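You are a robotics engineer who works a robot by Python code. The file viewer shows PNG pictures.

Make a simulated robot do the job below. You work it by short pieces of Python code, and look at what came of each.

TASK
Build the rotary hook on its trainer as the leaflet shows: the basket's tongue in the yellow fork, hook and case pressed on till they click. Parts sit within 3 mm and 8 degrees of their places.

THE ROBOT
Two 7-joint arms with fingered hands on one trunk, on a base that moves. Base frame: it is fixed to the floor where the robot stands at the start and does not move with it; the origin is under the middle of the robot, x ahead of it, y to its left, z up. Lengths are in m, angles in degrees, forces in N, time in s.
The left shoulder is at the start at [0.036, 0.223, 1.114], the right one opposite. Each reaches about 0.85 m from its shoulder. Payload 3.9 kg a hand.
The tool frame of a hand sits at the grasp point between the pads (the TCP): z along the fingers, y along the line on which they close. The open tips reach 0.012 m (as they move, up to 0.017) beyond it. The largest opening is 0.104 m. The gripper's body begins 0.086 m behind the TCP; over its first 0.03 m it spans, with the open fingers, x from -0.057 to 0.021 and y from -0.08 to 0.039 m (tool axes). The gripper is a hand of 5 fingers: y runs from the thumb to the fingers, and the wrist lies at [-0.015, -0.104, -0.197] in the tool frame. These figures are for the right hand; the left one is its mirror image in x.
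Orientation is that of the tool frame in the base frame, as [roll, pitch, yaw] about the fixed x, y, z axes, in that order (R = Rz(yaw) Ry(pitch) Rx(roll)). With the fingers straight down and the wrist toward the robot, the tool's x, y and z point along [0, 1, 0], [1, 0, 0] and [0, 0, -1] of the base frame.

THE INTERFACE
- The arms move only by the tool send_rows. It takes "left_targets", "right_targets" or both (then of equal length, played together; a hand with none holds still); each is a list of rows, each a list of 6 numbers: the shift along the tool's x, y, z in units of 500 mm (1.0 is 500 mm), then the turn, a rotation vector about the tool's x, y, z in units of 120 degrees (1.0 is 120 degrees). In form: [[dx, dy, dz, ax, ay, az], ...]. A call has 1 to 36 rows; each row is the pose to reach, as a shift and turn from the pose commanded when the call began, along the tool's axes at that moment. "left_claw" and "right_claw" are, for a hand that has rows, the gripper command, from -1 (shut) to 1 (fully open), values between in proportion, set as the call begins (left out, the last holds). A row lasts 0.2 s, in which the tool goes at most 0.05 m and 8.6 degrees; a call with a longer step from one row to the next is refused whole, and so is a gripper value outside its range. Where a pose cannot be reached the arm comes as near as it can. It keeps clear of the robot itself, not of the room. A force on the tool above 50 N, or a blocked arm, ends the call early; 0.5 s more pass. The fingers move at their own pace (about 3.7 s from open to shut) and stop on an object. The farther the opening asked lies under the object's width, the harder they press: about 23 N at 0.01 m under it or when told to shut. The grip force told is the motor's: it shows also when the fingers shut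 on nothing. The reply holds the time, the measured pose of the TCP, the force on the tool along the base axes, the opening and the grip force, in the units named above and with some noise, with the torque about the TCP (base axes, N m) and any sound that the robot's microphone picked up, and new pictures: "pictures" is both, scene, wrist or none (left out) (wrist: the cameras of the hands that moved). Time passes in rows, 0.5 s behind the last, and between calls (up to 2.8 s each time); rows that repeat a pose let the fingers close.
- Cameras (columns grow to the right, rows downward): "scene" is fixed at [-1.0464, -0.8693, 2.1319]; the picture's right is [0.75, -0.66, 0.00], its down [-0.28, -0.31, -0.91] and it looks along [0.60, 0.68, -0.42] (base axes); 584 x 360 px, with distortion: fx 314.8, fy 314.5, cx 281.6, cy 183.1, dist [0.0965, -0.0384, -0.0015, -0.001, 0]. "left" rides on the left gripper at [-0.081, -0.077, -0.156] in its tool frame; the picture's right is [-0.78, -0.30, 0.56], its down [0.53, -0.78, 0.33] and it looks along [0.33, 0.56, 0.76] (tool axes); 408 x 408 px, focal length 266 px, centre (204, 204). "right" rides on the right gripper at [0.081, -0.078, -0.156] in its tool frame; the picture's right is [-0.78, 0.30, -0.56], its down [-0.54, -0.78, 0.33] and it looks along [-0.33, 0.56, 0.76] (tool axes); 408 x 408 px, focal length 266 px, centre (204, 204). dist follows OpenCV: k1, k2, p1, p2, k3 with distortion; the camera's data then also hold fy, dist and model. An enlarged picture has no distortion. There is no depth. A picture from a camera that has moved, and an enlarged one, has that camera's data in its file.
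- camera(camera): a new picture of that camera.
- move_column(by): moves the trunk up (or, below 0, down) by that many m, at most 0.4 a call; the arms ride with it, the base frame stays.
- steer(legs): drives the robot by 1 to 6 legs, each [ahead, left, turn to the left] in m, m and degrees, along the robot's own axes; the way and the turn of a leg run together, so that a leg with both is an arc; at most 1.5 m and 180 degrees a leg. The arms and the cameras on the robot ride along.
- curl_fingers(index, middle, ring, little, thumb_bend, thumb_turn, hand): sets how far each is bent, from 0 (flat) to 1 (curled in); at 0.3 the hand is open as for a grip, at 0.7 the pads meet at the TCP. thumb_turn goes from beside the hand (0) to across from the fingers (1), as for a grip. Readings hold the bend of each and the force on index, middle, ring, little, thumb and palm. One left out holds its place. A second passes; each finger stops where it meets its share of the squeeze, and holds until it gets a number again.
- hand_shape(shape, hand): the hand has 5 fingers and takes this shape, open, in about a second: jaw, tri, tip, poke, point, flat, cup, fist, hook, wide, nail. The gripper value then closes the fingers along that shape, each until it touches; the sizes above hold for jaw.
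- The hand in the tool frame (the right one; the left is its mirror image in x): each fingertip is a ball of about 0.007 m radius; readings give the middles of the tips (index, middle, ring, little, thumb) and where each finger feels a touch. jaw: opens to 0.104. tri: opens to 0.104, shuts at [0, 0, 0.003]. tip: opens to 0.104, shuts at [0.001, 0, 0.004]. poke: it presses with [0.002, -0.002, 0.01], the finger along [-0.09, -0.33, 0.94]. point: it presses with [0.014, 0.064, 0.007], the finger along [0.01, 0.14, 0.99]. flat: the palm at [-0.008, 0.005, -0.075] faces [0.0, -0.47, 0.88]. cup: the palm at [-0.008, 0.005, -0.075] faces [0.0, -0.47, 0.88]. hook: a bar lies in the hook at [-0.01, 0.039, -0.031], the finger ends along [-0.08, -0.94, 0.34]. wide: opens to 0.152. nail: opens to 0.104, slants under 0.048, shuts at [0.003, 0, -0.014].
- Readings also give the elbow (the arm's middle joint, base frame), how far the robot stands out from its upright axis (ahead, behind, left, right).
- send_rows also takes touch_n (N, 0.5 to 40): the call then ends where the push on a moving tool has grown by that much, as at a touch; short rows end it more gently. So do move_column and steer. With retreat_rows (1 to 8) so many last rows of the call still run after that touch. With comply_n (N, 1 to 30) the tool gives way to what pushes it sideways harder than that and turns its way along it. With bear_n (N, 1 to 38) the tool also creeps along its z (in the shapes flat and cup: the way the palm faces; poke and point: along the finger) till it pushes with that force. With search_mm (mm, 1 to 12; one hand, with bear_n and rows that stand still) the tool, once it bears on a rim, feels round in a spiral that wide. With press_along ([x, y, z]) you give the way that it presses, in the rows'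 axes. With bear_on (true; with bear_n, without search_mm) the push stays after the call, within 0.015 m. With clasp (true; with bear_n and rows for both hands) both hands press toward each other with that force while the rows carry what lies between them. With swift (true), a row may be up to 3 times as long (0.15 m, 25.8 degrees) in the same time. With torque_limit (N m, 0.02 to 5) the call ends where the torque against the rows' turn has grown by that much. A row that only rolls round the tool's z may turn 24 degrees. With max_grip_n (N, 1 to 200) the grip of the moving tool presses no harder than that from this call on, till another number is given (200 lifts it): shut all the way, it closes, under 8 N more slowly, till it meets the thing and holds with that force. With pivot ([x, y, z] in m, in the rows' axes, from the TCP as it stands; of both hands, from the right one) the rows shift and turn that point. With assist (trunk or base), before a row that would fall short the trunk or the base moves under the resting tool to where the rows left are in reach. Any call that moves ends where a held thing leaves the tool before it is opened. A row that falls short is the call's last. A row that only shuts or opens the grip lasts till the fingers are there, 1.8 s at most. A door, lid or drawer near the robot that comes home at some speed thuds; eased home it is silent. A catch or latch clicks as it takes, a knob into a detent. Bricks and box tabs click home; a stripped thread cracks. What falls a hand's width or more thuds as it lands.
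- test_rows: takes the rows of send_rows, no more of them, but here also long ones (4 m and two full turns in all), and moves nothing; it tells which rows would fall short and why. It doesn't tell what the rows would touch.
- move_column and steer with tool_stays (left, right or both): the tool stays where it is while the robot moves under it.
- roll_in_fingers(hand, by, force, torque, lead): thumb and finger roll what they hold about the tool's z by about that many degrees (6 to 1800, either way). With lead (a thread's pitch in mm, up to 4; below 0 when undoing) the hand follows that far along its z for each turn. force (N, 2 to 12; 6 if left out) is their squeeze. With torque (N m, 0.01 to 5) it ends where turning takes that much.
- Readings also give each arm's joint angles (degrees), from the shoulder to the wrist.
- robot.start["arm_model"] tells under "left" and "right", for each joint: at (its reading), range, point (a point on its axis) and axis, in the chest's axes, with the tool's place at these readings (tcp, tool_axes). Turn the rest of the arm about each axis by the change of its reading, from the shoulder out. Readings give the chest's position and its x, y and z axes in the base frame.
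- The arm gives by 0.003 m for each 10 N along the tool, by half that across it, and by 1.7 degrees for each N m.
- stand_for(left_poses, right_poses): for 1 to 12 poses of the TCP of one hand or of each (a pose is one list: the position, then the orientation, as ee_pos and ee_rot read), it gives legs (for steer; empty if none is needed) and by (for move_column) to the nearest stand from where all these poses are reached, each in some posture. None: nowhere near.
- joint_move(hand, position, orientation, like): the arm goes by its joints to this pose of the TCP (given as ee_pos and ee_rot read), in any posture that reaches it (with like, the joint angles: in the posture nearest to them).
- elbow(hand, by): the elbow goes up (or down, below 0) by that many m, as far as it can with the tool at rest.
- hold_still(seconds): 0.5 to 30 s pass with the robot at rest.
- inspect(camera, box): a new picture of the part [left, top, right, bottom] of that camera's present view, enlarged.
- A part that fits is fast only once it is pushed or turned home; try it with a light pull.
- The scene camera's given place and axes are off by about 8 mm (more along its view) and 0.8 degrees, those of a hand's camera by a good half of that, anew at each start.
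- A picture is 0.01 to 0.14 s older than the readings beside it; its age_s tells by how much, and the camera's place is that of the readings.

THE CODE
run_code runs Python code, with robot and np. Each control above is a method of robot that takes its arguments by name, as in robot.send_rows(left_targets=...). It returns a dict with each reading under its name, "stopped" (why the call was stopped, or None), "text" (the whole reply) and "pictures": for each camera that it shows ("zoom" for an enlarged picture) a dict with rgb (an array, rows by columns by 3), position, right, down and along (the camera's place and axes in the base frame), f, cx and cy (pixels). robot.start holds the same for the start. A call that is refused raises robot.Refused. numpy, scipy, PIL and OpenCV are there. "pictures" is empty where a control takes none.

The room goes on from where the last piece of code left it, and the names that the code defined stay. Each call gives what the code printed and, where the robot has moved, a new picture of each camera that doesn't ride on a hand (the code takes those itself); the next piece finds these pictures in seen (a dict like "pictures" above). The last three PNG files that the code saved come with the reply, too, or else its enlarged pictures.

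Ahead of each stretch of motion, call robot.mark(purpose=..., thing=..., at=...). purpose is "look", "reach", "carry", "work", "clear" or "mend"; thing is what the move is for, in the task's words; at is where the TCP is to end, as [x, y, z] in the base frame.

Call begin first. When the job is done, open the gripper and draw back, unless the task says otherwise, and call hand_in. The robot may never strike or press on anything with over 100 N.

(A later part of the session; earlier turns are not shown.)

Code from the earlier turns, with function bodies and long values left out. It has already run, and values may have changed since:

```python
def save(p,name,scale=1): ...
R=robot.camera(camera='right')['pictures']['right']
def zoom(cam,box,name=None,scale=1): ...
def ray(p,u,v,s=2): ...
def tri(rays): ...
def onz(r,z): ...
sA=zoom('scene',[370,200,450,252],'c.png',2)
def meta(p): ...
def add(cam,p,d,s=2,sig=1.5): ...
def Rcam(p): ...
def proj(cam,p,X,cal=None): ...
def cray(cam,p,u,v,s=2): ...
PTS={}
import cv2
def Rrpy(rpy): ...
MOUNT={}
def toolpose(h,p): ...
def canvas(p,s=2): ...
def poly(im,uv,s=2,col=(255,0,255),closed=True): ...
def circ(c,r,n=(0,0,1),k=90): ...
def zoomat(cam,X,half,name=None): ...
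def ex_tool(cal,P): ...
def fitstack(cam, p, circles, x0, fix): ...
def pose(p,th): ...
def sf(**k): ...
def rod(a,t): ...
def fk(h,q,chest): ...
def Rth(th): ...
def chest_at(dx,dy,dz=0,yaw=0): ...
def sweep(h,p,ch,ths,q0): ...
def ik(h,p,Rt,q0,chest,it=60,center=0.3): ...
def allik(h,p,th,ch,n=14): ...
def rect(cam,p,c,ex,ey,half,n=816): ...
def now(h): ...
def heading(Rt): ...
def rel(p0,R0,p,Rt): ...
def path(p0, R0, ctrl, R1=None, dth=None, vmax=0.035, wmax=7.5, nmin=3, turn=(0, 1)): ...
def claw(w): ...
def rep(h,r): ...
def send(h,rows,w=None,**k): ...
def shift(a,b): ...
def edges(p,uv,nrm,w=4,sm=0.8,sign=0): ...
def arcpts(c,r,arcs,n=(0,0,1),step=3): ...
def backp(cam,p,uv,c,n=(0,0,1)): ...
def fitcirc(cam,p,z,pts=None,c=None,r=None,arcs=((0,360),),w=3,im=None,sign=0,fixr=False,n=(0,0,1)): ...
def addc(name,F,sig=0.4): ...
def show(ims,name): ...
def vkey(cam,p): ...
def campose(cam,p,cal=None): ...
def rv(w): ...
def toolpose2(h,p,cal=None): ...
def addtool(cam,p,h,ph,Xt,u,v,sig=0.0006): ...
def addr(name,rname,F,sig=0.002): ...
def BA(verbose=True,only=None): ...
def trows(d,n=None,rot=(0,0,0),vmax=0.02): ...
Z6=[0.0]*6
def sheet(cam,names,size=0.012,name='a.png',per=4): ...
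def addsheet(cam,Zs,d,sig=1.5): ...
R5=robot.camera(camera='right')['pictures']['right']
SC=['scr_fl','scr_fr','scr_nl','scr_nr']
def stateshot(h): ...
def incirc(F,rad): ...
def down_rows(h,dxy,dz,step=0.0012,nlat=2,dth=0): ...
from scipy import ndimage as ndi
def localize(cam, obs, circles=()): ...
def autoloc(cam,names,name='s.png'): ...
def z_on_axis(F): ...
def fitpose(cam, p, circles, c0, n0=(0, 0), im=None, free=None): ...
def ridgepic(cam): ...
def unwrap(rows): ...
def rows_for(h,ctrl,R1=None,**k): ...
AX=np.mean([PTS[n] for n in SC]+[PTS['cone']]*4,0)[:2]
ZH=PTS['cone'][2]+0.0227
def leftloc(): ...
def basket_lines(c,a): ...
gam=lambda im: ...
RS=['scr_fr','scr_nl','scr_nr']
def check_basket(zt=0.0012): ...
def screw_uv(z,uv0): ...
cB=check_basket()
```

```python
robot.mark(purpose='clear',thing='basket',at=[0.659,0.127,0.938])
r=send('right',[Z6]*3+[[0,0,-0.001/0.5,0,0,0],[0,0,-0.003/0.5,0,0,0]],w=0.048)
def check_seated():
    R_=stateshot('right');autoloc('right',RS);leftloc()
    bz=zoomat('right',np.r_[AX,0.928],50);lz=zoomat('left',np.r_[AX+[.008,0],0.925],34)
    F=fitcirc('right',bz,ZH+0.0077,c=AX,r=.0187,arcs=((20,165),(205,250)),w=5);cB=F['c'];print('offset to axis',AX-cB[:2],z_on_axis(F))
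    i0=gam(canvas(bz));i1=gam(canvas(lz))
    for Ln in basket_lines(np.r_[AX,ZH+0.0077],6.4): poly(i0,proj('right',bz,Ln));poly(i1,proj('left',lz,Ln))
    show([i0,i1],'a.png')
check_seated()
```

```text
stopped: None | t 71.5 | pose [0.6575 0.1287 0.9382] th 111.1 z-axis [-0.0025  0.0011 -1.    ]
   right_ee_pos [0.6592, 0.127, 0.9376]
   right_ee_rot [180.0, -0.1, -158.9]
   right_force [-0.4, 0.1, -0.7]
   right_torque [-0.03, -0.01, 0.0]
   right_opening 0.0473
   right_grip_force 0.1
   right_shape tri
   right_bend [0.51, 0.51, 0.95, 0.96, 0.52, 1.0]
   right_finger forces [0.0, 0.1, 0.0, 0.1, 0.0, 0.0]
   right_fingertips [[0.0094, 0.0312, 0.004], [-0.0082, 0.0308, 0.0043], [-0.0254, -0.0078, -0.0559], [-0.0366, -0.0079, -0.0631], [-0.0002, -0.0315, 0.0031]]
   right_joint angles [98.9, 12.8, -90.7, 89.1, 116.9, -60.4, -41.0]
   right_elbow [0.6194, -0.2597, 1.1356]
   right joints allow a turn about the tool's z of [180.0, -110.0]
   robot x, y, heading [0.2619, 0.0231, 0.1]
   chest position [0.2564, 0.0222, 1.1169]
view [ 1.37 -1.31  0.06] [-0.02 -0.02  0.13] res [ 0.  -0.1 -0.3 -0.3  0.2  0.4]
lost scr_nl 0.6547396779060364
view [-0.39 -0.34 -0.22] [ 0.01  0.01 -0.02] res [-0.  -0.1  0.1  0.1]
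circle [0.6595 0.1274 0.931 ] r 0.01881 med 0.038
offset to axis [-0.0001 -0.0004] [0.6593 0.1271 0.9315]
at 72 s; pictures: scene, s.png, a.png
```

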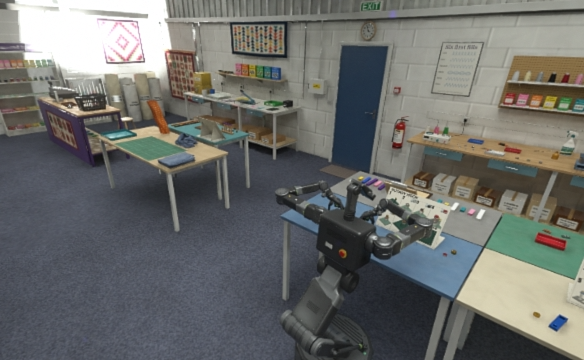

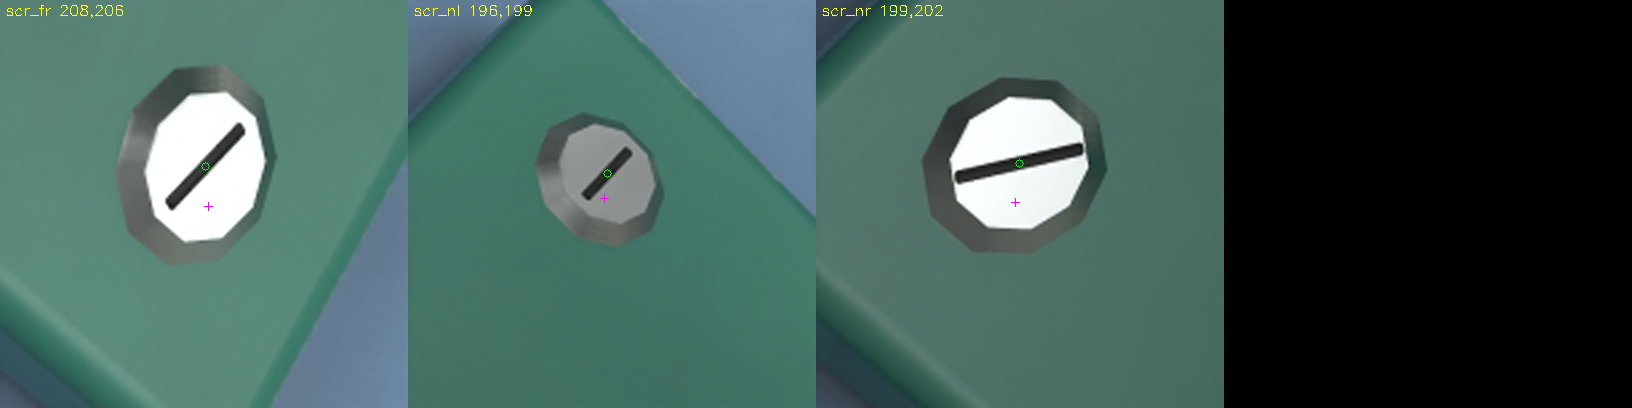

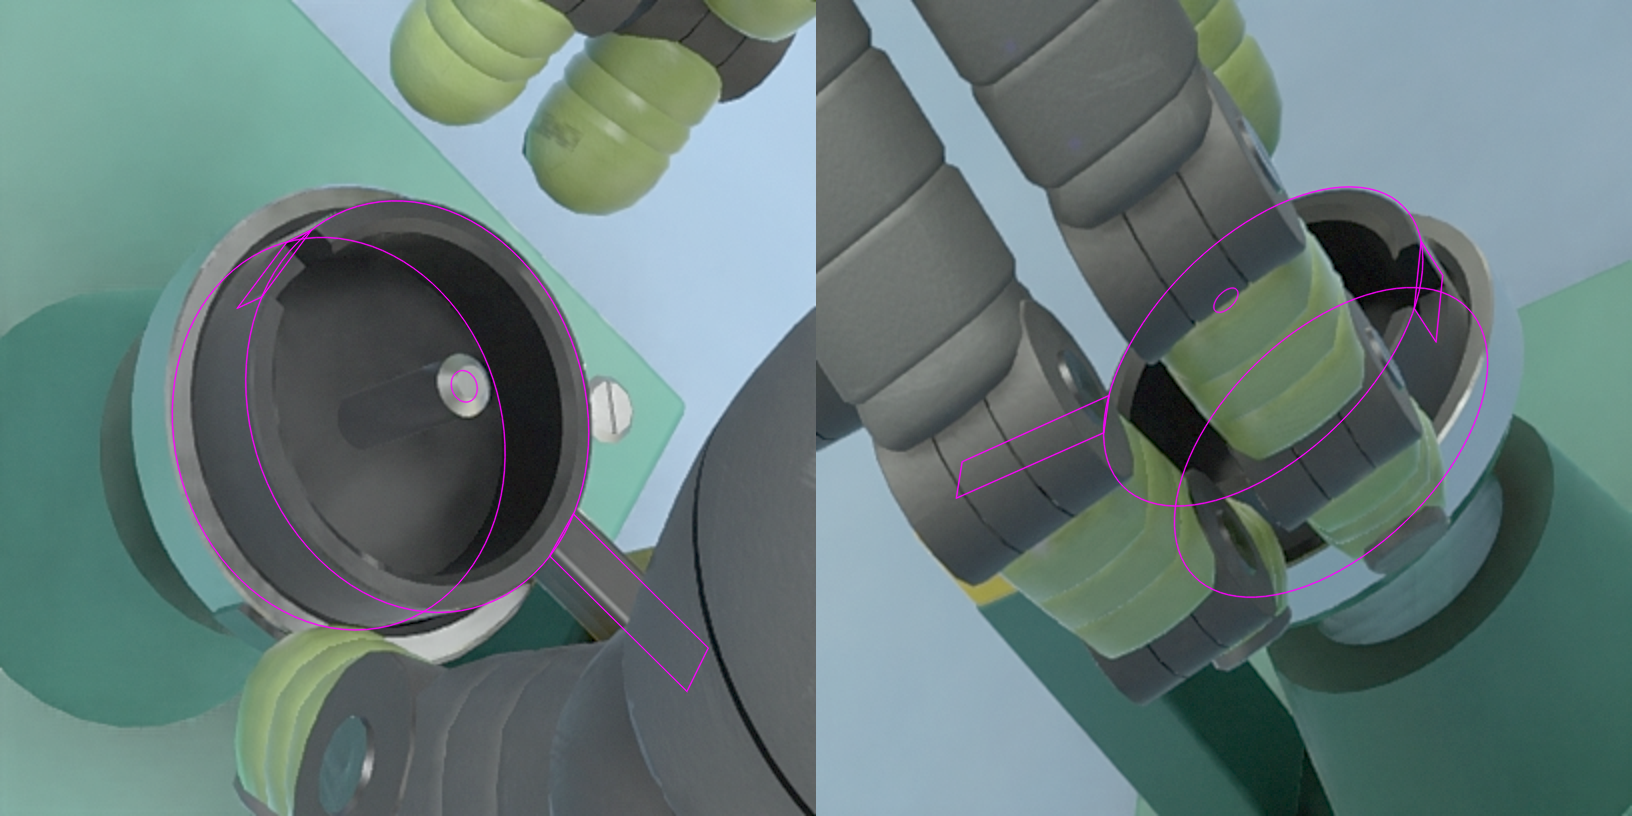

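```python
LP=np.array([PTS[n] for n in('fa_tl','fa_tr','fa_bl','fa_br','fa_c','p6_b','p6_l','p6_r','leaf_bl','leaf_br')]);lc=LP.mean(0);ln=np.linalg.svd(LP-lc)[2][2];ln*=np.sign(ln[2])
TR,BR=backp('right',R5,np.array([[462,123],[279,386]])/2,lc,ln);lu=(TR-BR);LH=np.linalg.norm(lu);lu/=LH;lv=np.cross(ln,lu);lv*=np.sign(lv[1]);print(BR,TR,ln,lv,LH)
def leafdist(X):
    d=np.atleast_2d(X)-BR;a=np.clip(d@lu,0,LH);b=np.clip(d@lv,0,0.42);return np.linalg.norm(d-np.outer(a,lu)-np.outer(b,lv),axis=1)
im=canvas(sA);o,Rc=campose('right',R);t,Rt=toolpose2('right',R)
def handmodel():
    oc=MOUNT['right'][0];ax=MOUNT['right'][1][:,2];wr=np.array([-.015,-.104,-.197])
    M=[(oc-ax*0.012,.024),(wr,.05),((oc-ax*0.012)*.6+wr*.4,.014)]
    M+=[(np.array([x,y,z]),.011) for x in(.012,-.045) for y,z in((.055,-.04),(.04,-.085),(-.03,-.13),(-.06,-.09))]+[(np.array([x,y,0.]),.01) for x,y in((.009,.035),(-.009,.035),(0,-.033))]+[(np.array([.005,-.05,-.05]),.018)]
    return M
HM=handmodel()
for c,rad in HM: X=t+Rt@c;poly(im,proj('scene',sA,circ(X,rad,X-campose('scene',sA)[0])))
u,v=proj('scene',sA,t+Rt@MOUNT['right'][0])[0]*2;cv2.circle(im,(int(u),int(v)),3,(0,255,0),-1)
show([im],'a.png')
def clear(p,Rt):
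    d=[leafdist(p+Rt@c)[0]-rad for c,rad in HM];return round(min(d),3),int(np.argmin(d))
BO=PTS['bob'].copy();C=PTS['case'].copy()
for th in(0,10,20,30): print('bob',th,clear(BO,Rth(th)),clear(BO+[0,0,.045],Rth(th)))
for th in(-20,-30,-35,-40,-45,-50,-60): print('case',th,[clear(C+[0,0,dz],Rth(th)) for dz in(0,.03,.06)])
lz=zoom('left',[60,0,260,200]);sz=zoomat('scene',[0.66,0.03,1.1],22,'b.png')
```

```text
[ 0.8669 -0.2541  0.8674] [ 1.0134 -0.2438  1.124 ] [-0.8666 -0.0485  0.4966] [-0.0594  0.9982 -0.0062] 0.295667977469614
bob 0 (np.float64(0.055), 4) (np.float64(0.053), 3)
bob 10 (np.float64(0.045), 3) (np.float64(0.044), 3)
bob 20 (np.float64(0.036), 3) (np.float64(0.036), 3)
bob 30 (np.float64(0.027), 3) (np.float64(0.03), 3)
case -20 [(np.float64(0.056), 0), (np.float64(0.069), 14), (np.float64(0.076), 14)]
case -30 [(np.float64(0.039), 0), (np.float64(0.054), 0), (np.float64(0.068), 14)]
case -35 [(np.float64(0.03), 0), (np.float64(0.045), 0), (np.float64(0.06), 0)]
case -40 [(np.float64(0.021), 0), (np.float64(0.036), 0), (np.float64(0.051), 0)]
case -45 [(np.float64(0.012), 0), (np.float64(0.027), 0), (np.float64(0.042), 0)]
case -50 [(np.float64(0.003), 0), (np.float64(0.018), 0), (np.float64(0.033), 0)]
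case -60 [(np.float64(-0.015), 0), (np.float64(0.0), 0), (np.float64(0.015), 0)]
at 72 s; pictures: a.png, b.png
```

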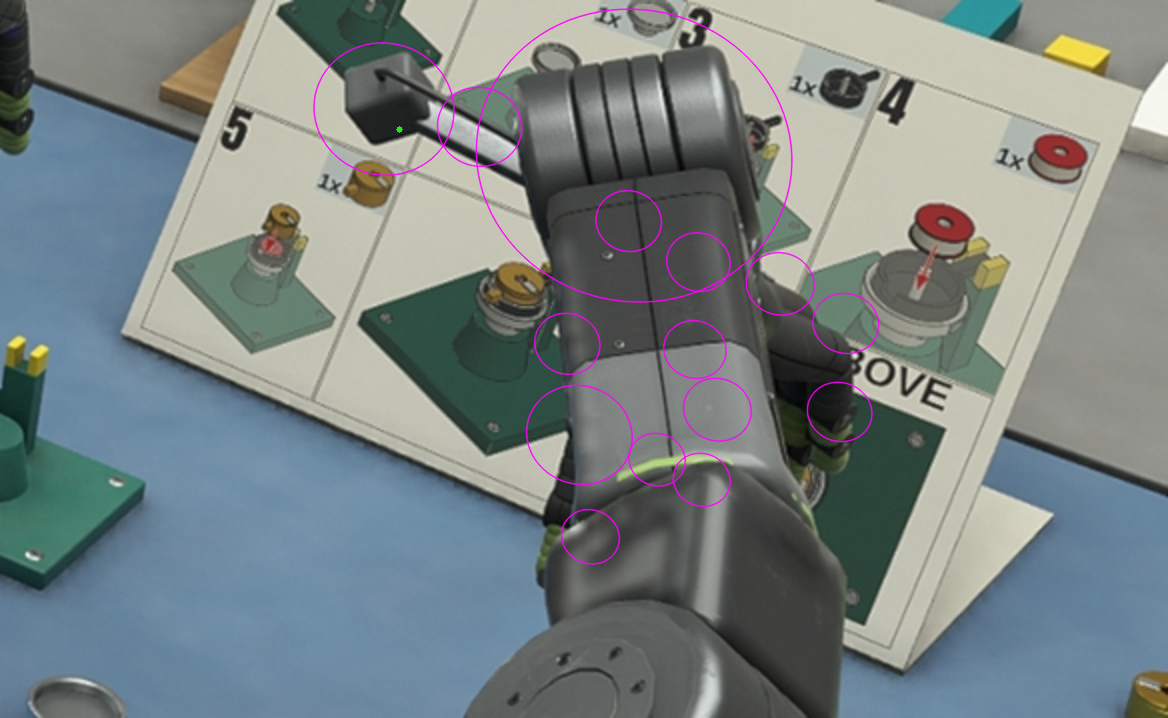

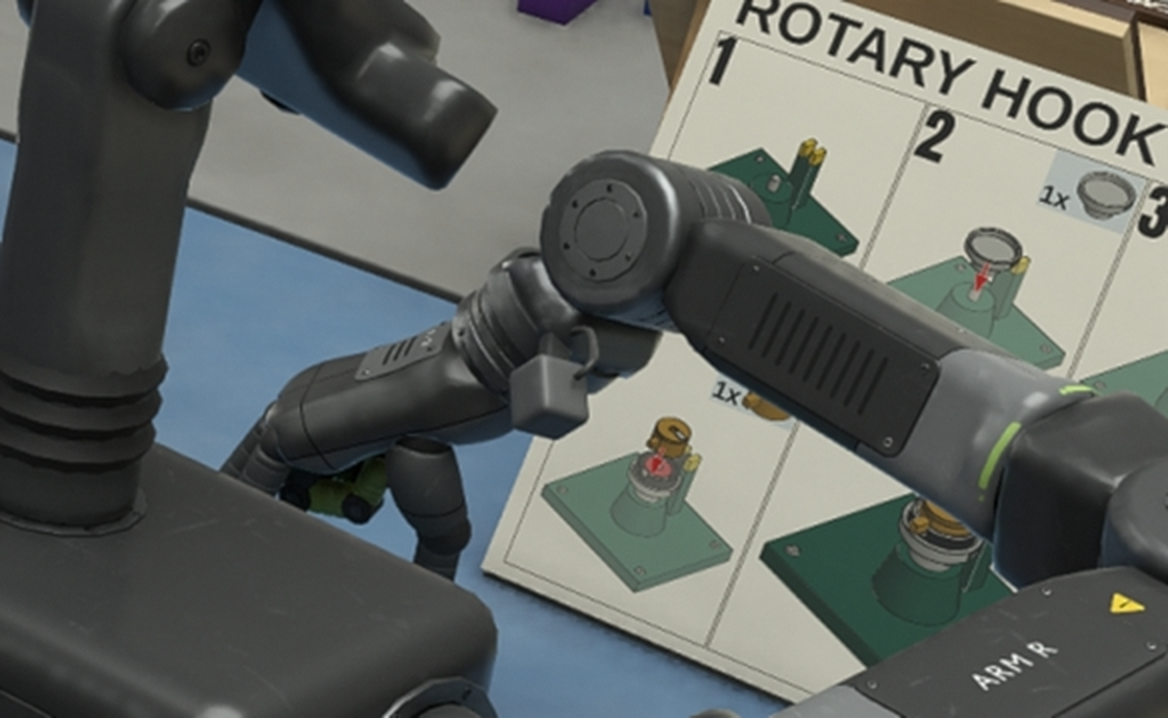

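```python
HM[0]=(HM[0][0],0.018)
robot.mark(purpose='reach',thing='bobbin',at=[0.860,-0.327,0.874])
p0,R0=now('right');Rg=Rth(18);g=BO+[0,0,0.035]
ctrl=[p0+[0,0,0.10],p0+[0.02,-0.05,0.08],[0.72,-0.36,0.99],g+[0,0,0.06],g]
W=path(p0,R0,ctrl,Rg,vmax=0.042,turn=(0.1,0.9));print(min(clear(*w) for w in W),[w[0].round(3) for w in W[:4]])
rows=rows_for('right',ctrl,Rg,vmax=0.042,turn=(0.1,0.9));tr=robot.test_rows(right_targets=rows);print(len(rows),tr['text'])
if tr['text'].startswith('every row') and min(clear(*w) for w in W)[0]>0.025:
    r=send('right',rows,w=0.042)
    R20=stateshot('right');o20=zoomat('right',BO,36);c20=zoomat('right',C,36);s20=zoomat('scene',BO+[0,0,.02],10)
    show([canvas(o20),canvas(c20)],'a.png');leftloc();l20=zoomat('left',np.r_[AX+[.008,0],0.925],32)
    show([gam(canvas(l20)),canvas(s20)],'b.png');save(R20,'r.png',2)
```

```text
(np.float64(0.036), 3) [array([0.658, 0.128, 0.952]), array([0.66 , 0.121, 0.977]), array([0.666, 0.093, 0.998]), array([0.673, 0.058, 1.005])]
17 every row is in reach
right fingertips at the last pose, as now bent (base frame): [[0.889, -0.308, 0.902], [0.894, -0.325, 0.902], [0.863, -0.353, 0.962], [0.866, -0.363, 0.968], [0.832, -0.337, 0.903]]
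stopped: None | t 75.4 | pose [ 0.8592 -0.3271  0.9076] th 18.1 z-axis [ 0.0033  0.0022 -1.    ]
   right_ee_pos [0.8597, -0.3284, 0.9061]
   right_ee_rot [179.9, -0.1, 108.1]
   right_force [-0.8, 0.1, -0.2]
   right_torque [-0.02, 0.0, 0.02]
   right_opening 0.0414
   right_grip_force 0.0
   right_shape tri
   right_bend [0.54, 0.54, 0.95, 0.96, 0.54, 1.0]
   right_finger forces [0.0, 0.1, 0.1, 0.0, 0.1, 0.1]
   right_fingertips [[0.0092, 0.0273, 0.0035], [-0.0088, 0.0286, 0.0036], [-0.0254, -0.0078, -0.0559], [-0.0366, -0.0079, -0.0631], [-0.0003, -0.0293, 0.0027]]
   right_joint angles [103.0, 58.9, -103.4, 82.5, 91.1, -46.8, 6.4]
   right_elbow [0.479, -0.4719, 1.1345]
   right joints allow a turn about the tool's z of [150.0, -70.0]
   robot x, y, heading [0.2619, 0.0231, 0.1]
   chest position [0.2565, 0.0198, 1.117]
view [ 0.73 -0.29  0.04] [ 0.   -0.02  0.01] res [ 0.  -0.  -0.1 -0.1  0.   0.1]
at 75 s; pictures: scene, a.png, b.png, r.png
```

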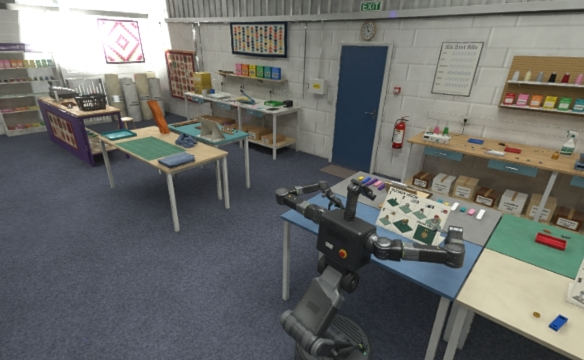

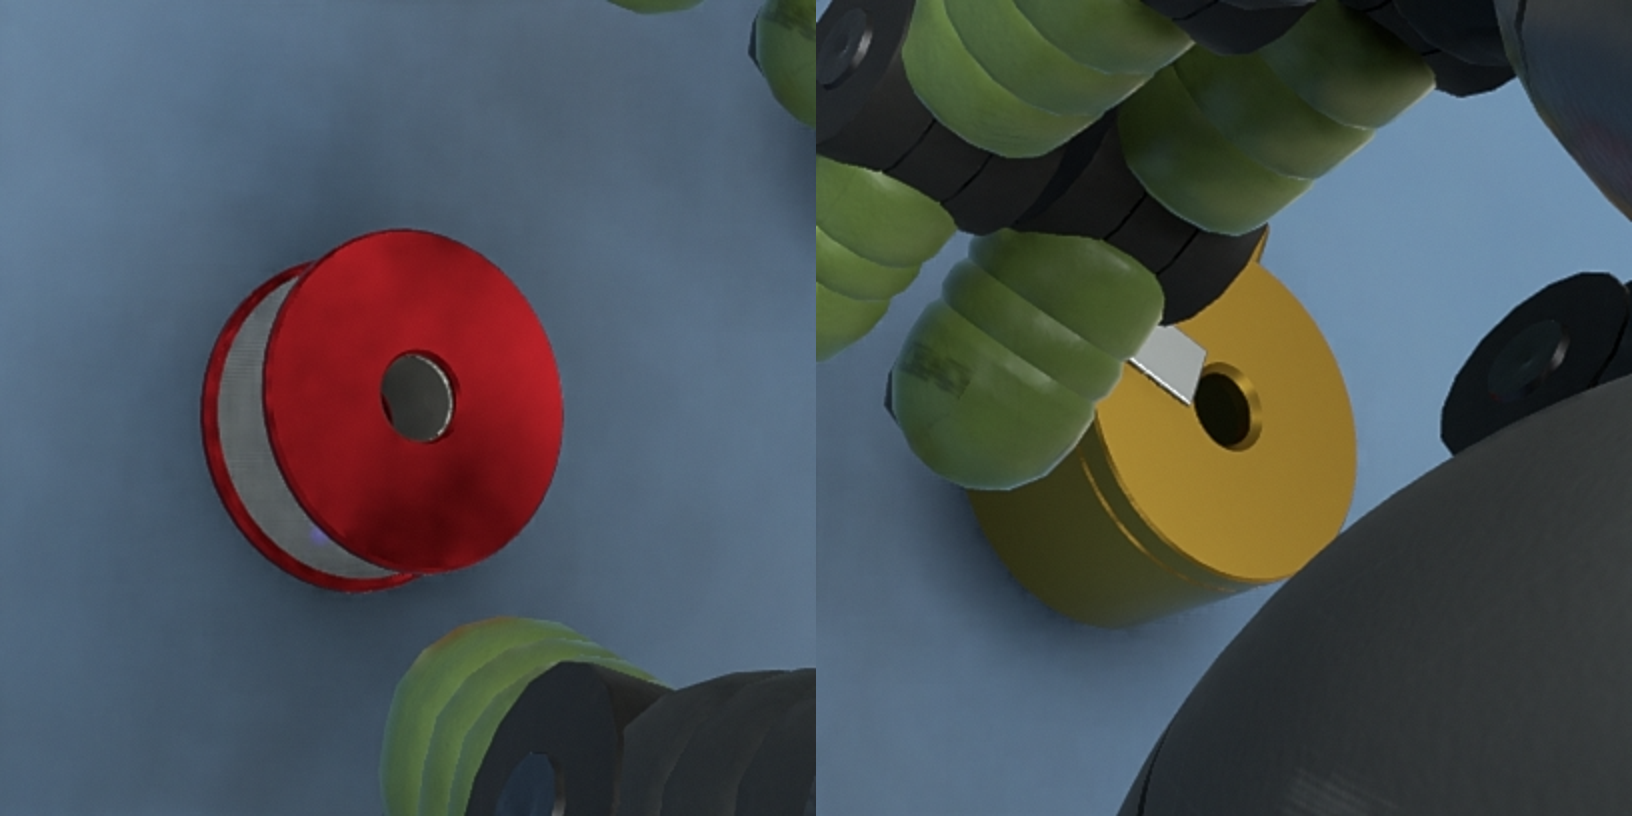

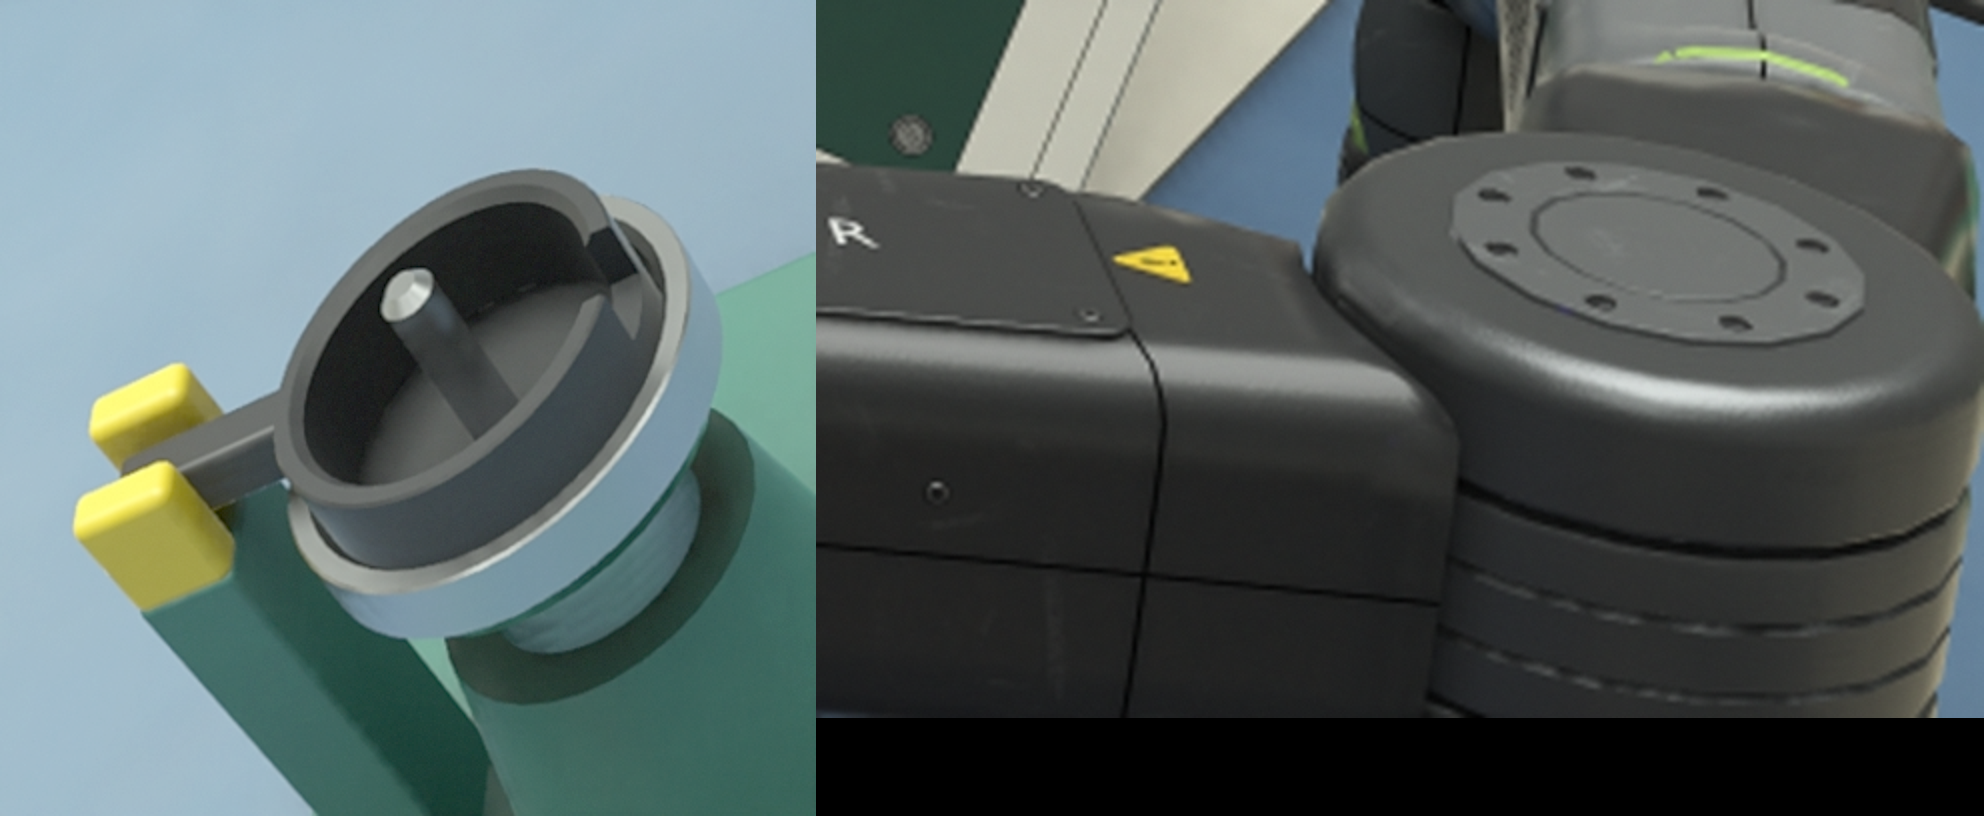

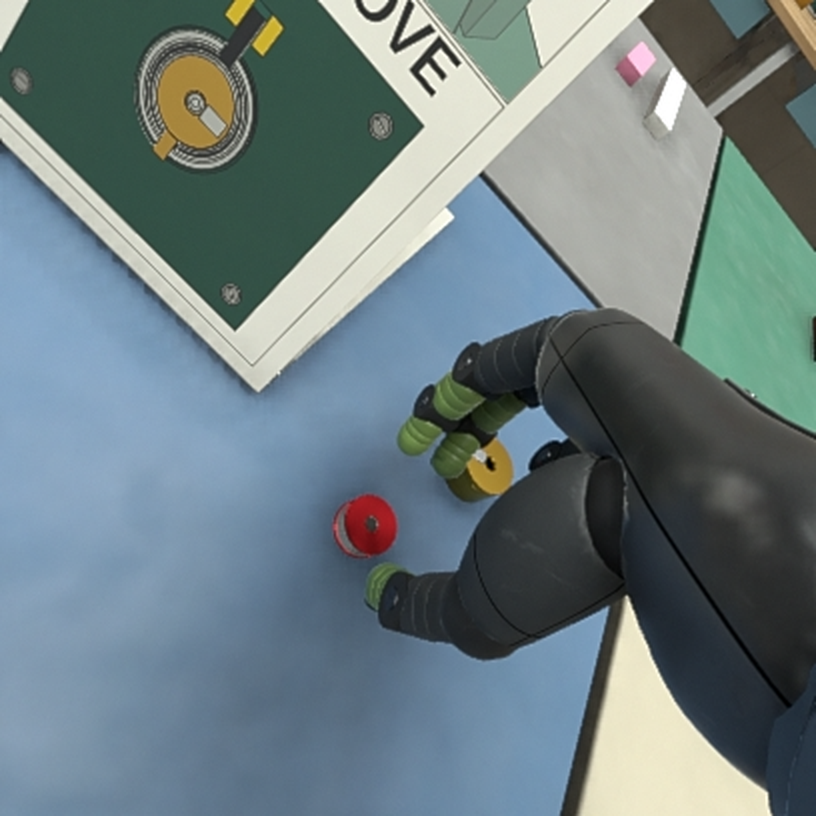

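```python
add('right',o20,{'bob':(420,396)});add('right',c20,{'case':(1228.5-816,406)})
add('right',R20,{'fa_br':(231.5,294),'fa_tr':(381,125.5),'fa_c':(196,103),'fa_bl':(21,80.5)},sig=1.0)
BA(only=['bob','case','cone'])
def upd():
    global AX,ZH
    AX=np.mean([PTS[n] for n in SC]+[PTS['cone']]*4,0)[:2];ZH=PTS['cone'][2]+0.0227;print(AX,ZH)
upd()
t,Rt=toolpose2('right',R20);print('bobbin top in tool',Rt.T@(PTS['bob']-t),t)
zt_=PTS['bob'][2]
qo=fitstack('right',o20,[('zt','rh',[(380,392),(412,349),(460,398),(425,443)]),('z1','ro',[(400,229),(480,255),(540,320),(563,410),(535,510),(480,561)]),('z2','ro',[(262,380),(275,315),(280,475),(330,541)]),('zb','ro',[(201,410),(220,330),(215,490),(270,566),(350,593)])],dict(x=.86,y=-.327,zt=zt_,z1=zt_,z2=zt_-.001,zb=zt_-.01,ro=.0126,rh=.003),['zt'])
qc=fitstack('right',c20,[('zt','rh',[(1262-816,415),(1240-816,451),(1222-816,362),(1203-816,425)]),('z1','ro',[(1260-816,264),(1320-816,335),(1357-816,450),(1345-816,525),(1255-816,582),(1170-816,548),(1110-816,462)]),('zb','ro',[(972-816,500),(1010-816,570),(1060-816,612),(1115-816,628)])],dict(x=.925,y=-.352,zt=PTS['case'][2],z1=.88,zb=.862,ro=.015,rh=.003),['zt'])
```

```text
left [-1.1  4.2  2.5] [ 0.09  0.09 -0.01] sd [0.4 0.4 0.8]
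right [-4. -0. -4.] [ 0.68 -0.15  0.44] sd [0.5 0.5 0.7]
scene [7.7 2.4 2.4] [-0.1   0.46 -0.56] sd [3.6 3.7 3. ]
('left', array([ 0.4152, -0.0045,  1.2917])) [ 0.1  0.4 -0.1] [-0.    0.03 -0.07] sd [0.6 0.6 0.6]
('right', array([ 0.3255, -0.2185,  1.3452])) [0.6 0.6 0.4] [ 0.02 -0.07  0.02] sd [0.7 0.8 0.8]
('left', array([ 0.444 , -0.106 ,  1.0881])) [-1.1  1.   1.3] [0.02 0.03 0.05] sd [0.4 0.6 0.5]
('left', array([ 0.444 , -0.1025,  1.0367])) [-0.5  0.8 -1.1] [ 0.02 -0.01  0.01] sd [0.5 0.5 0.5]
('left', array([0.5238, 0.1545, 1.14  ])) [ 0.6 -0.5 -1. ] [0.06 0.06 0.11] sd [0.4 0.4 0.5]
('left', array([0.5242, 0.1546, 1.1387])) [-0.5 -0.4  0.7] [-0.11 -0.05 -0.01] sd [0.4 0.5 0.5]
('right', array([ 0.5864, -0.1977,  1.3448])) [-1.4 -0.1  1.2] [ 0.01  0.01 -0.06] sd [0.8 0.7 0.6]
('left', array([0.5857, 0.2084, 1.0948])) [-0.  -0.2  0.3] [-0.03 -0.02 -0.04] sd [0.5 0.5 0.4]
('left', array([0.4788, 0.3673, 1.1332])) [-0.5 -0.1  0.3] [-0.    0.01 -0.  ] sd [0.6 0.7 0.6]
('left', array([0.5873, 0.2106, 1.0798])) [-0.7 -0.1  0.6] [-0.01  0.01 -0.03] sd [0.5 0.5 0.4]
('left', array([0.574 , 0.1988, 1.078 ])) [0.6 0.2 0.2] [-0.   -0.01  0.01] sd [0.4 0.5 0.4]
('right', array([ 0.7495, -0.2507,  1.1016])) [ 0.7  0.5 -1.2] [ 0.03 -0.03 -0.  ] sd [0.6 0.6 0.7]
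('right', array([ 0.7504, -0.2504,  1.0325])) [ 0.5 -0.6  0.1] [-0.01 -0.    0.  ] sd [0.6 0.6 0.6]
('right', array([0.6146, 0.023 , 1.1108])) [ 1.6 -1.1 -1. ] [-0.04 -0.03  0.01] sd [0.6 0.7 0.7]
('right', array([ 0.7599, -0.2745,  1.0634])) [-0.2 -0.1 -0.5] [-0.01  0.01  0.02] sd [0.6 0.6 0.6]
bob [ 0.8605 -0.3268  0.872 ] [0.7 0.6 0.7]
case [ 0.9258 -0.3524  0.8804] [0.8 0.7 0.8]
cone [0.6593 0.1271 0.9006] [0.5 0.4 0.6]
{'hook_c': np.float64(20.08), 'hook_o': np.float64(22.19), 'bask': np.float64(18.66)}
rms 0.36 cost 44.7 tool res [-0.4  0.7 -0.5  0.5  0.8  0.5  0.5  0.5  0.6  0.2 -0.5  0.6  0.7 -0.7 -0.6 -1.2  0.1 -0.2  0.5 -0.2 -0.4 -0.1  0.4 -0.3 -0.4  0.6  0.1  0.4  0.
 -0.5  1.7 -0.1  0.4  0.4 -0.9  0.2  1.6 -0.2]
[0.6593 0.127 ] 0.9233448831394448
bobbin top in tool [-0.0002  0.0014  0.035 ] [ 0.859  -0.3271  0.9071]
{'x': 0.8605, 'y': -0.3268, 'zt': 0.872, 'z1': 0.8718, 'z2': 0.8709, 'zb': 0.8611, 'ro': 0.0125, 'rh': 0.0034} rms 0.081
{'x': 0.9257, 'y': -0.3525, 'zt': 0.8804, 'z1': 0.88, 'zb': 0.862, 'ro': 0.0152, 'rh': 0.0039} rms 0.121
at 75 s; pictures: none, as the robot has not moved
```

```python
t,Rt=toolpose2('right',R20);Rg=Rth(18);g=PTS['bob']-Rg@[-0.0003,-0.0003,0.0015]
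rows=[rel(t,Rt,*w) for w in path(t,Rt,[g+[0,0,0.02],g],Rg,vmax=0.0055)]
r=send('right',rows,touch_n=3)
def check_bob_table():
    R_=stateshot('right');o=zoomat('right',PTS['bob'],50);Zs=sheet('right',['fa_br','fa_tr','leaf_br','bob'],{'fa_br':.008,'fa_tr':.008,'leaf_br':.008,'bob':.008},name='s.png');save(o,'a.png',2);return R_,o,Zs
R21,o21,Z21=check_bob_table()
```

```text
stopped: None | t 77.8 | pose [ 0.8637 -0.3272  0.8726] th 18.2 z-axis [ 0.0022  0.0024 -1.    ]
   right_ee_pos [0.8645, -0.327, 0.8717]
   right_ee_rot [180.0, -0.2, 108.1]
   right_force [-0.3, 0.6, 0.6]
   right_torque [0.04, 0.02, 0.0]
   right_opening 0.0414
   right_grip_force 0.1
   right_shape tri
   right_bend [0.54, 0.54, 0.95, 0.96, 0.54, 1.0]
   right_finger forces [0.1, 0.0, 0.1, 0.0, 0.1, 0.0]
   right_fingertips [[0.0092, 0.0273, 0.0035], [-0.0088, 0.0286, 0.0036], [-0.0254, -0.0078, -0.0559], [-0.0366, -0.0079, -0.0631], [-0.0003, -0.0293, 0.0027]]
   right_joint angles [98.8, 57.8, -103.5, 80.6, 90.1, -43.1, 6.0]
   right_elbow [0.4872, -0.4672, 1.1218]
   right joints allow a turn about the tool's z of [150.0, -70.0]
   robot x, y, heading [0.2619, 0.0231, 0.1]
   chest position [0.2565, 0.0198, 1.117]
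at 78 s; pictures: scene, s.png, a.png
```

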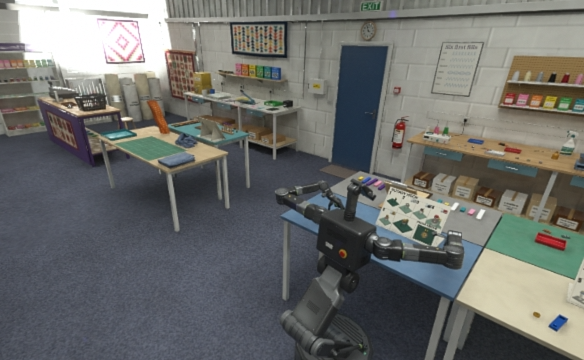

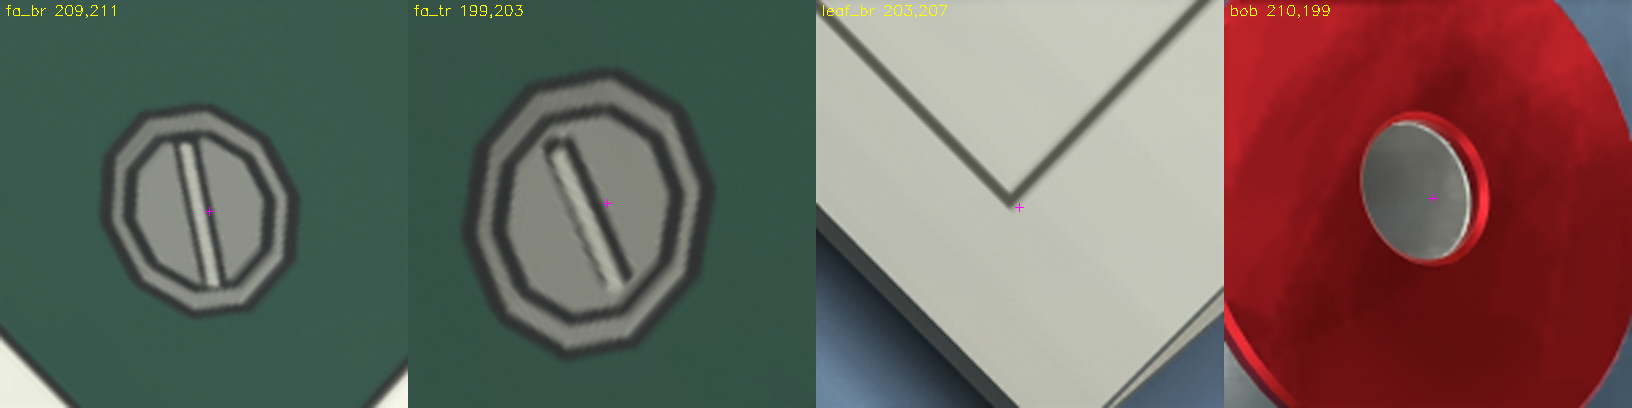

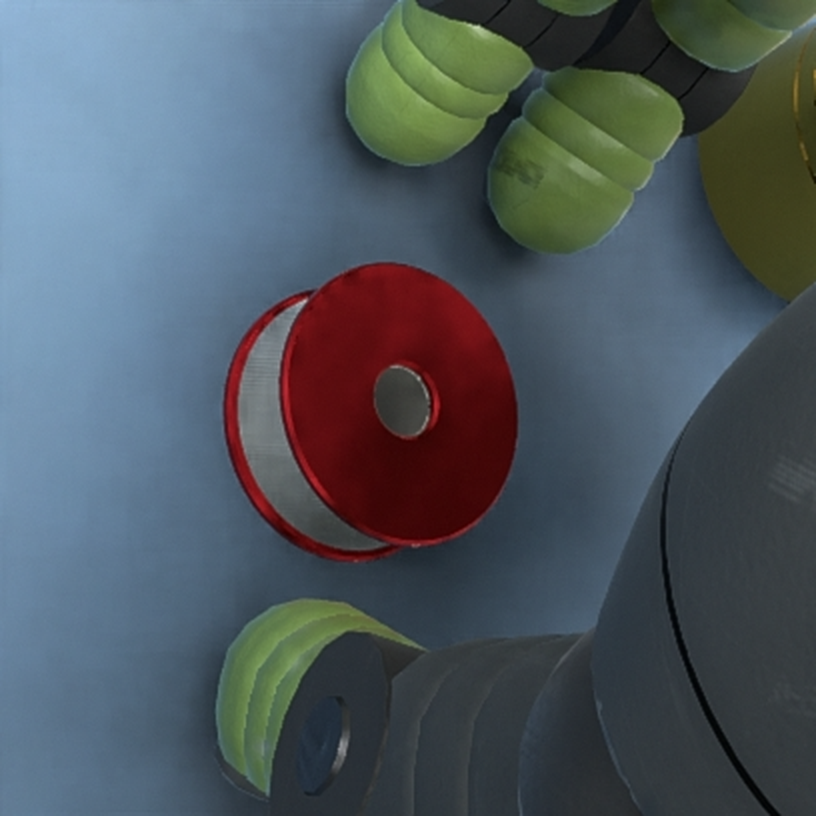

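```python
def manloc(cam,Zs,d): localize(cam,[(Zs[n],n,u%408,v%408) for n,(u,v) in d.items()])
manloc('right',Z21,{'fa_br':(199.5,211),'fa_tr':(588.5,214),'leaf_br':(1010,201),'bob':(1425,188)})
t,Rt=toolpose2('right',R21);bt=Rt.T@(PTS['bob']-t);print(bt,t)
corr=bt-[-0.0003,-0.0003,0.0013];print(corr)
row=[*(corr/0.5).tolist(),0,0,0]
r=send('right',[row]*9,w=0.0,max_grip_n=7)
R22,o22,Z22=check_bob_table()
```

```text
view [-0.59 -0.4   0.78] [-0.   -0.06 -0.04] res [ 1.  -0.  -0.2 -0.7  0.5  2.3 -2.9 -0.1]
[ 0.0017 -0.0022  0.0014] [ 0.8632 -0.3277  0.8735]
[ 0.002  -0.0019  0.0001]
stopped: None | t 79.9 | pose [ 0.862  -0.3251  0.8729] th 18.1 z-axis [ 0.0014  0.0016 -1.    ]
   right_ee_pos [0.862, -0.325, 0.8717]
   right_ee_rot [180.0, -0.2, 108.1]
   right_force [0.0, -0.2, -0.7]
   right_mean force [0.21, 0.03, 0.21]
   right_torque [0.02, 0.02, 0.03]
   right_opening 0.017
   right_grip_force 6.4
   right_shape tri
   right_bend [0.65, 0.64, 1.0, 1.0, 0.62, 1.0]
   right_finger forces [4.1, 2.9, 0.0, 0.1, 6.8, 0.0]
   right_fingertips [[0.0088, 0.0132, 0.0039], [-0.0074, 0.0149, 0.0033], [-0.0251, -0.0064, -0.0629], [-0.0364, -0.0067, -0.0683], [-0.0006, -0.0174, 0.003]]
   right_touch [[0.0072, 0.0081, 0.0034], [-0.0067, 0.0109, 0.004], None, None, [0.0009, -0.0131, 0.0027]]
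   right_joint angles [98.9, 58.2, -103.5, 81.6, 89.5, -43.1, 6.8]
   right_elbow [0.4843, -0.4693, 1.1224]
   right joints allow a turn about the tool's z of [150.0, -70.0]
   robot x, y, heading [0.2619, 0.0231, 0.1]
   chest position [0.2565, 0.0198, 1.117]
at 80 s; pictures: scene, s.png, a.png
```

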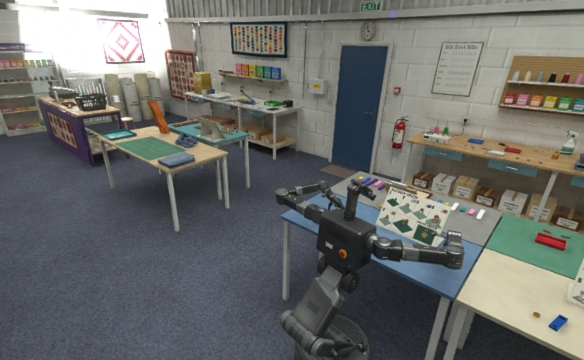

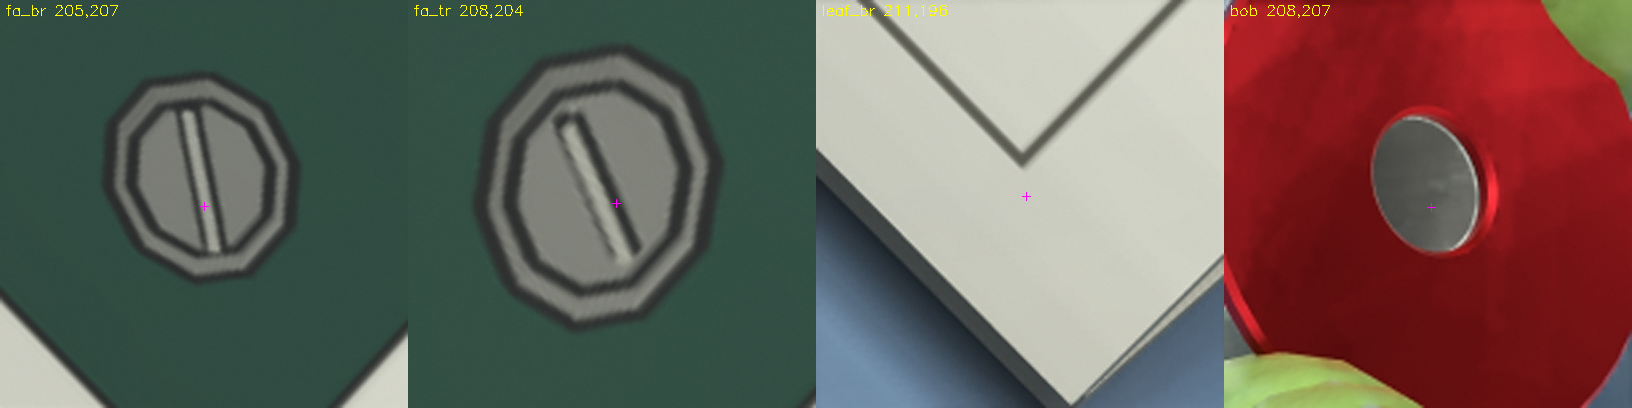

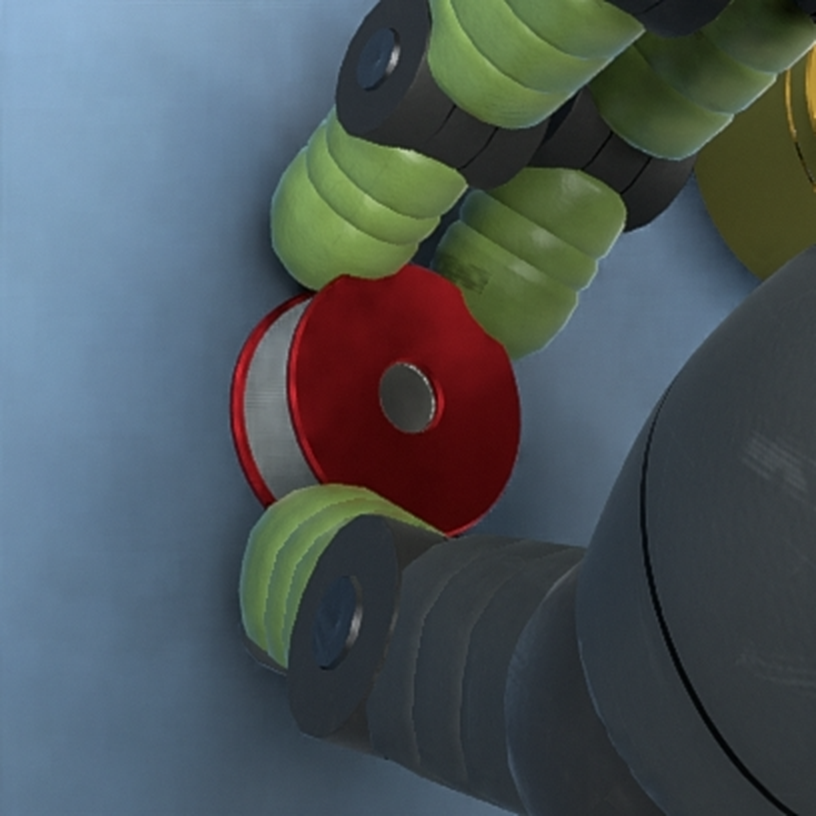

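```python
manloc('right',Z22,{'fa_br':(201.5,177.5),'fa_tr':(598.5,188.5),'leaf_br':(1022,161)})
t,Rt=toolpose2('right',R22);X=onz(cray('right',Z22['bob'],1434.5-1224,181.5,s=1),PTS['bob'][2]);OT=Rt.T@(X-t);print('bobbin top in tool',OT)
robot.mark(purpose='carry',thing='bobbin',at=[0.659,0.127,0.944])
p0,R0=now('right');Rg=Rth(75);g=np.r_[AX-[0.0015,-0.0009],0.958]-Rg@[OT[0],OT[1],0]
ctrl=[p0+[0,0,0.10],[0.74,-0.33,1.0],[0.70,-0.03,1.01],g+[0,0,0.06],g]
W=path(p0,R0,ctrl,Rg,vmax=0.036,turn=(0.15,0.9));print(min(clear(*w) for w in W),[w[0].round(3) for w in W[:3]])
rows=rows_for('right',ctrl,Rg,vmax=0.036,turn=(0.15,0.9));tr=robot.test_rows(right_targets=rows);print(len(rows),tr['text'])
if tr['text'].startswith('every row') and min(clear(*w) for w in W)[0]>0.025:
    r=send('right',rows)
    R23=stateshot('right');save(R23,'r.png',2);t,Rt=now('right')
    leftloc();o23=zoomat('right',t-[0,0,0.012],50);l23=zoomat('left',np.r_[AX,0.943],26)
    show([gam(canvas(o23)),gam(canvas(l23))],'a.png');Z23,ob23=autoloc('right',RS)
```

```text
view [-1.75 -1.35  1.01] [-0.05 -0.    0.01] res [ 0.3 -0.4 -0.2 -0.1 -0.1  0.8]
bobbin top in tool [-0.0014 -0.0001  0.0019]
(np.float64(0.034), 3) [array([ 0.861, -0.325,  0.884]), array([ 0.856, -0.324,  0.907]), array([ 0.839, -0.316,  0.935])]
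19 every row is in reach
right fingertips at the last pose, as now bent (base frame): [[0.653, 0.145, 0.953], [0.669, 0.142, 0.953], [0.68, 0.117, 1.02], [0.691, 0.114, 1.025], [0.653, 0.112, 0.954]]
stopped: None | t 84.2 | pose [0.6577 0.1319 0.9576] th 74.9 z-axis [-0.0039 -0.0038 -1.    ]
   right_ee_pos [0.6605, 0.1307, 0.9574]
   right_ee_rot [-179.7, -0.2, 164.8]
   right_force [-0.6, 0.4, 0.0]
   right_torque [0.01, 0.01, 0.03]
   right_opening 0.0159
   right_grip_force 7.4
   right_shape tri
   right_bend [0.65, 0.64, 1.0, 1.0, 0.63, 1.0]
   right_finger forces [3.7, 2.7, 0.0, 0.1, 6.5, 0.1]
   right_fingertips [[0.0088, 0.0132, 0.0039], [-0.0087, 0.0144, 0.0033], [-0.0261, -0.0037, -0.0661], [-0.0373, -0.0053, -0.07], [-0.0005, -0.0188, 0.003]]
   right_touch [[0.0071, 0.0073, 0.0039], [-0.0059, 0.0104, 0.0033], None, None, [0.0001, -0.0124, 0.0034]]
   right_joint angles [108.6, 16.1, -96.9, 103.9, 92.4, -48.0, 15.7]
   right_elbow [0.6091, -0.2711, 1.1825]
   right joints allow a turn about the tool's z of [150.0, -130.0]
   robot x, y, heading [0.2619, 0.0231, 0.1]
   chest position [0.2563, 0.0223, 1.1152]
view [ 0.59 -0.41 -0.35] [ 0.04 -0.06  0.04] res [-0.6 -0.5  1.  -0.2 -0.3  0.7]
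view [ 1.45 -2.21 -0.3 ] [-0.    0.02 -0.  ] res [-0.6 -0.2  0.2 -0.3  0.3  0.5]
at 84 s; pictures: scene, r.png, a.png, s.png
```

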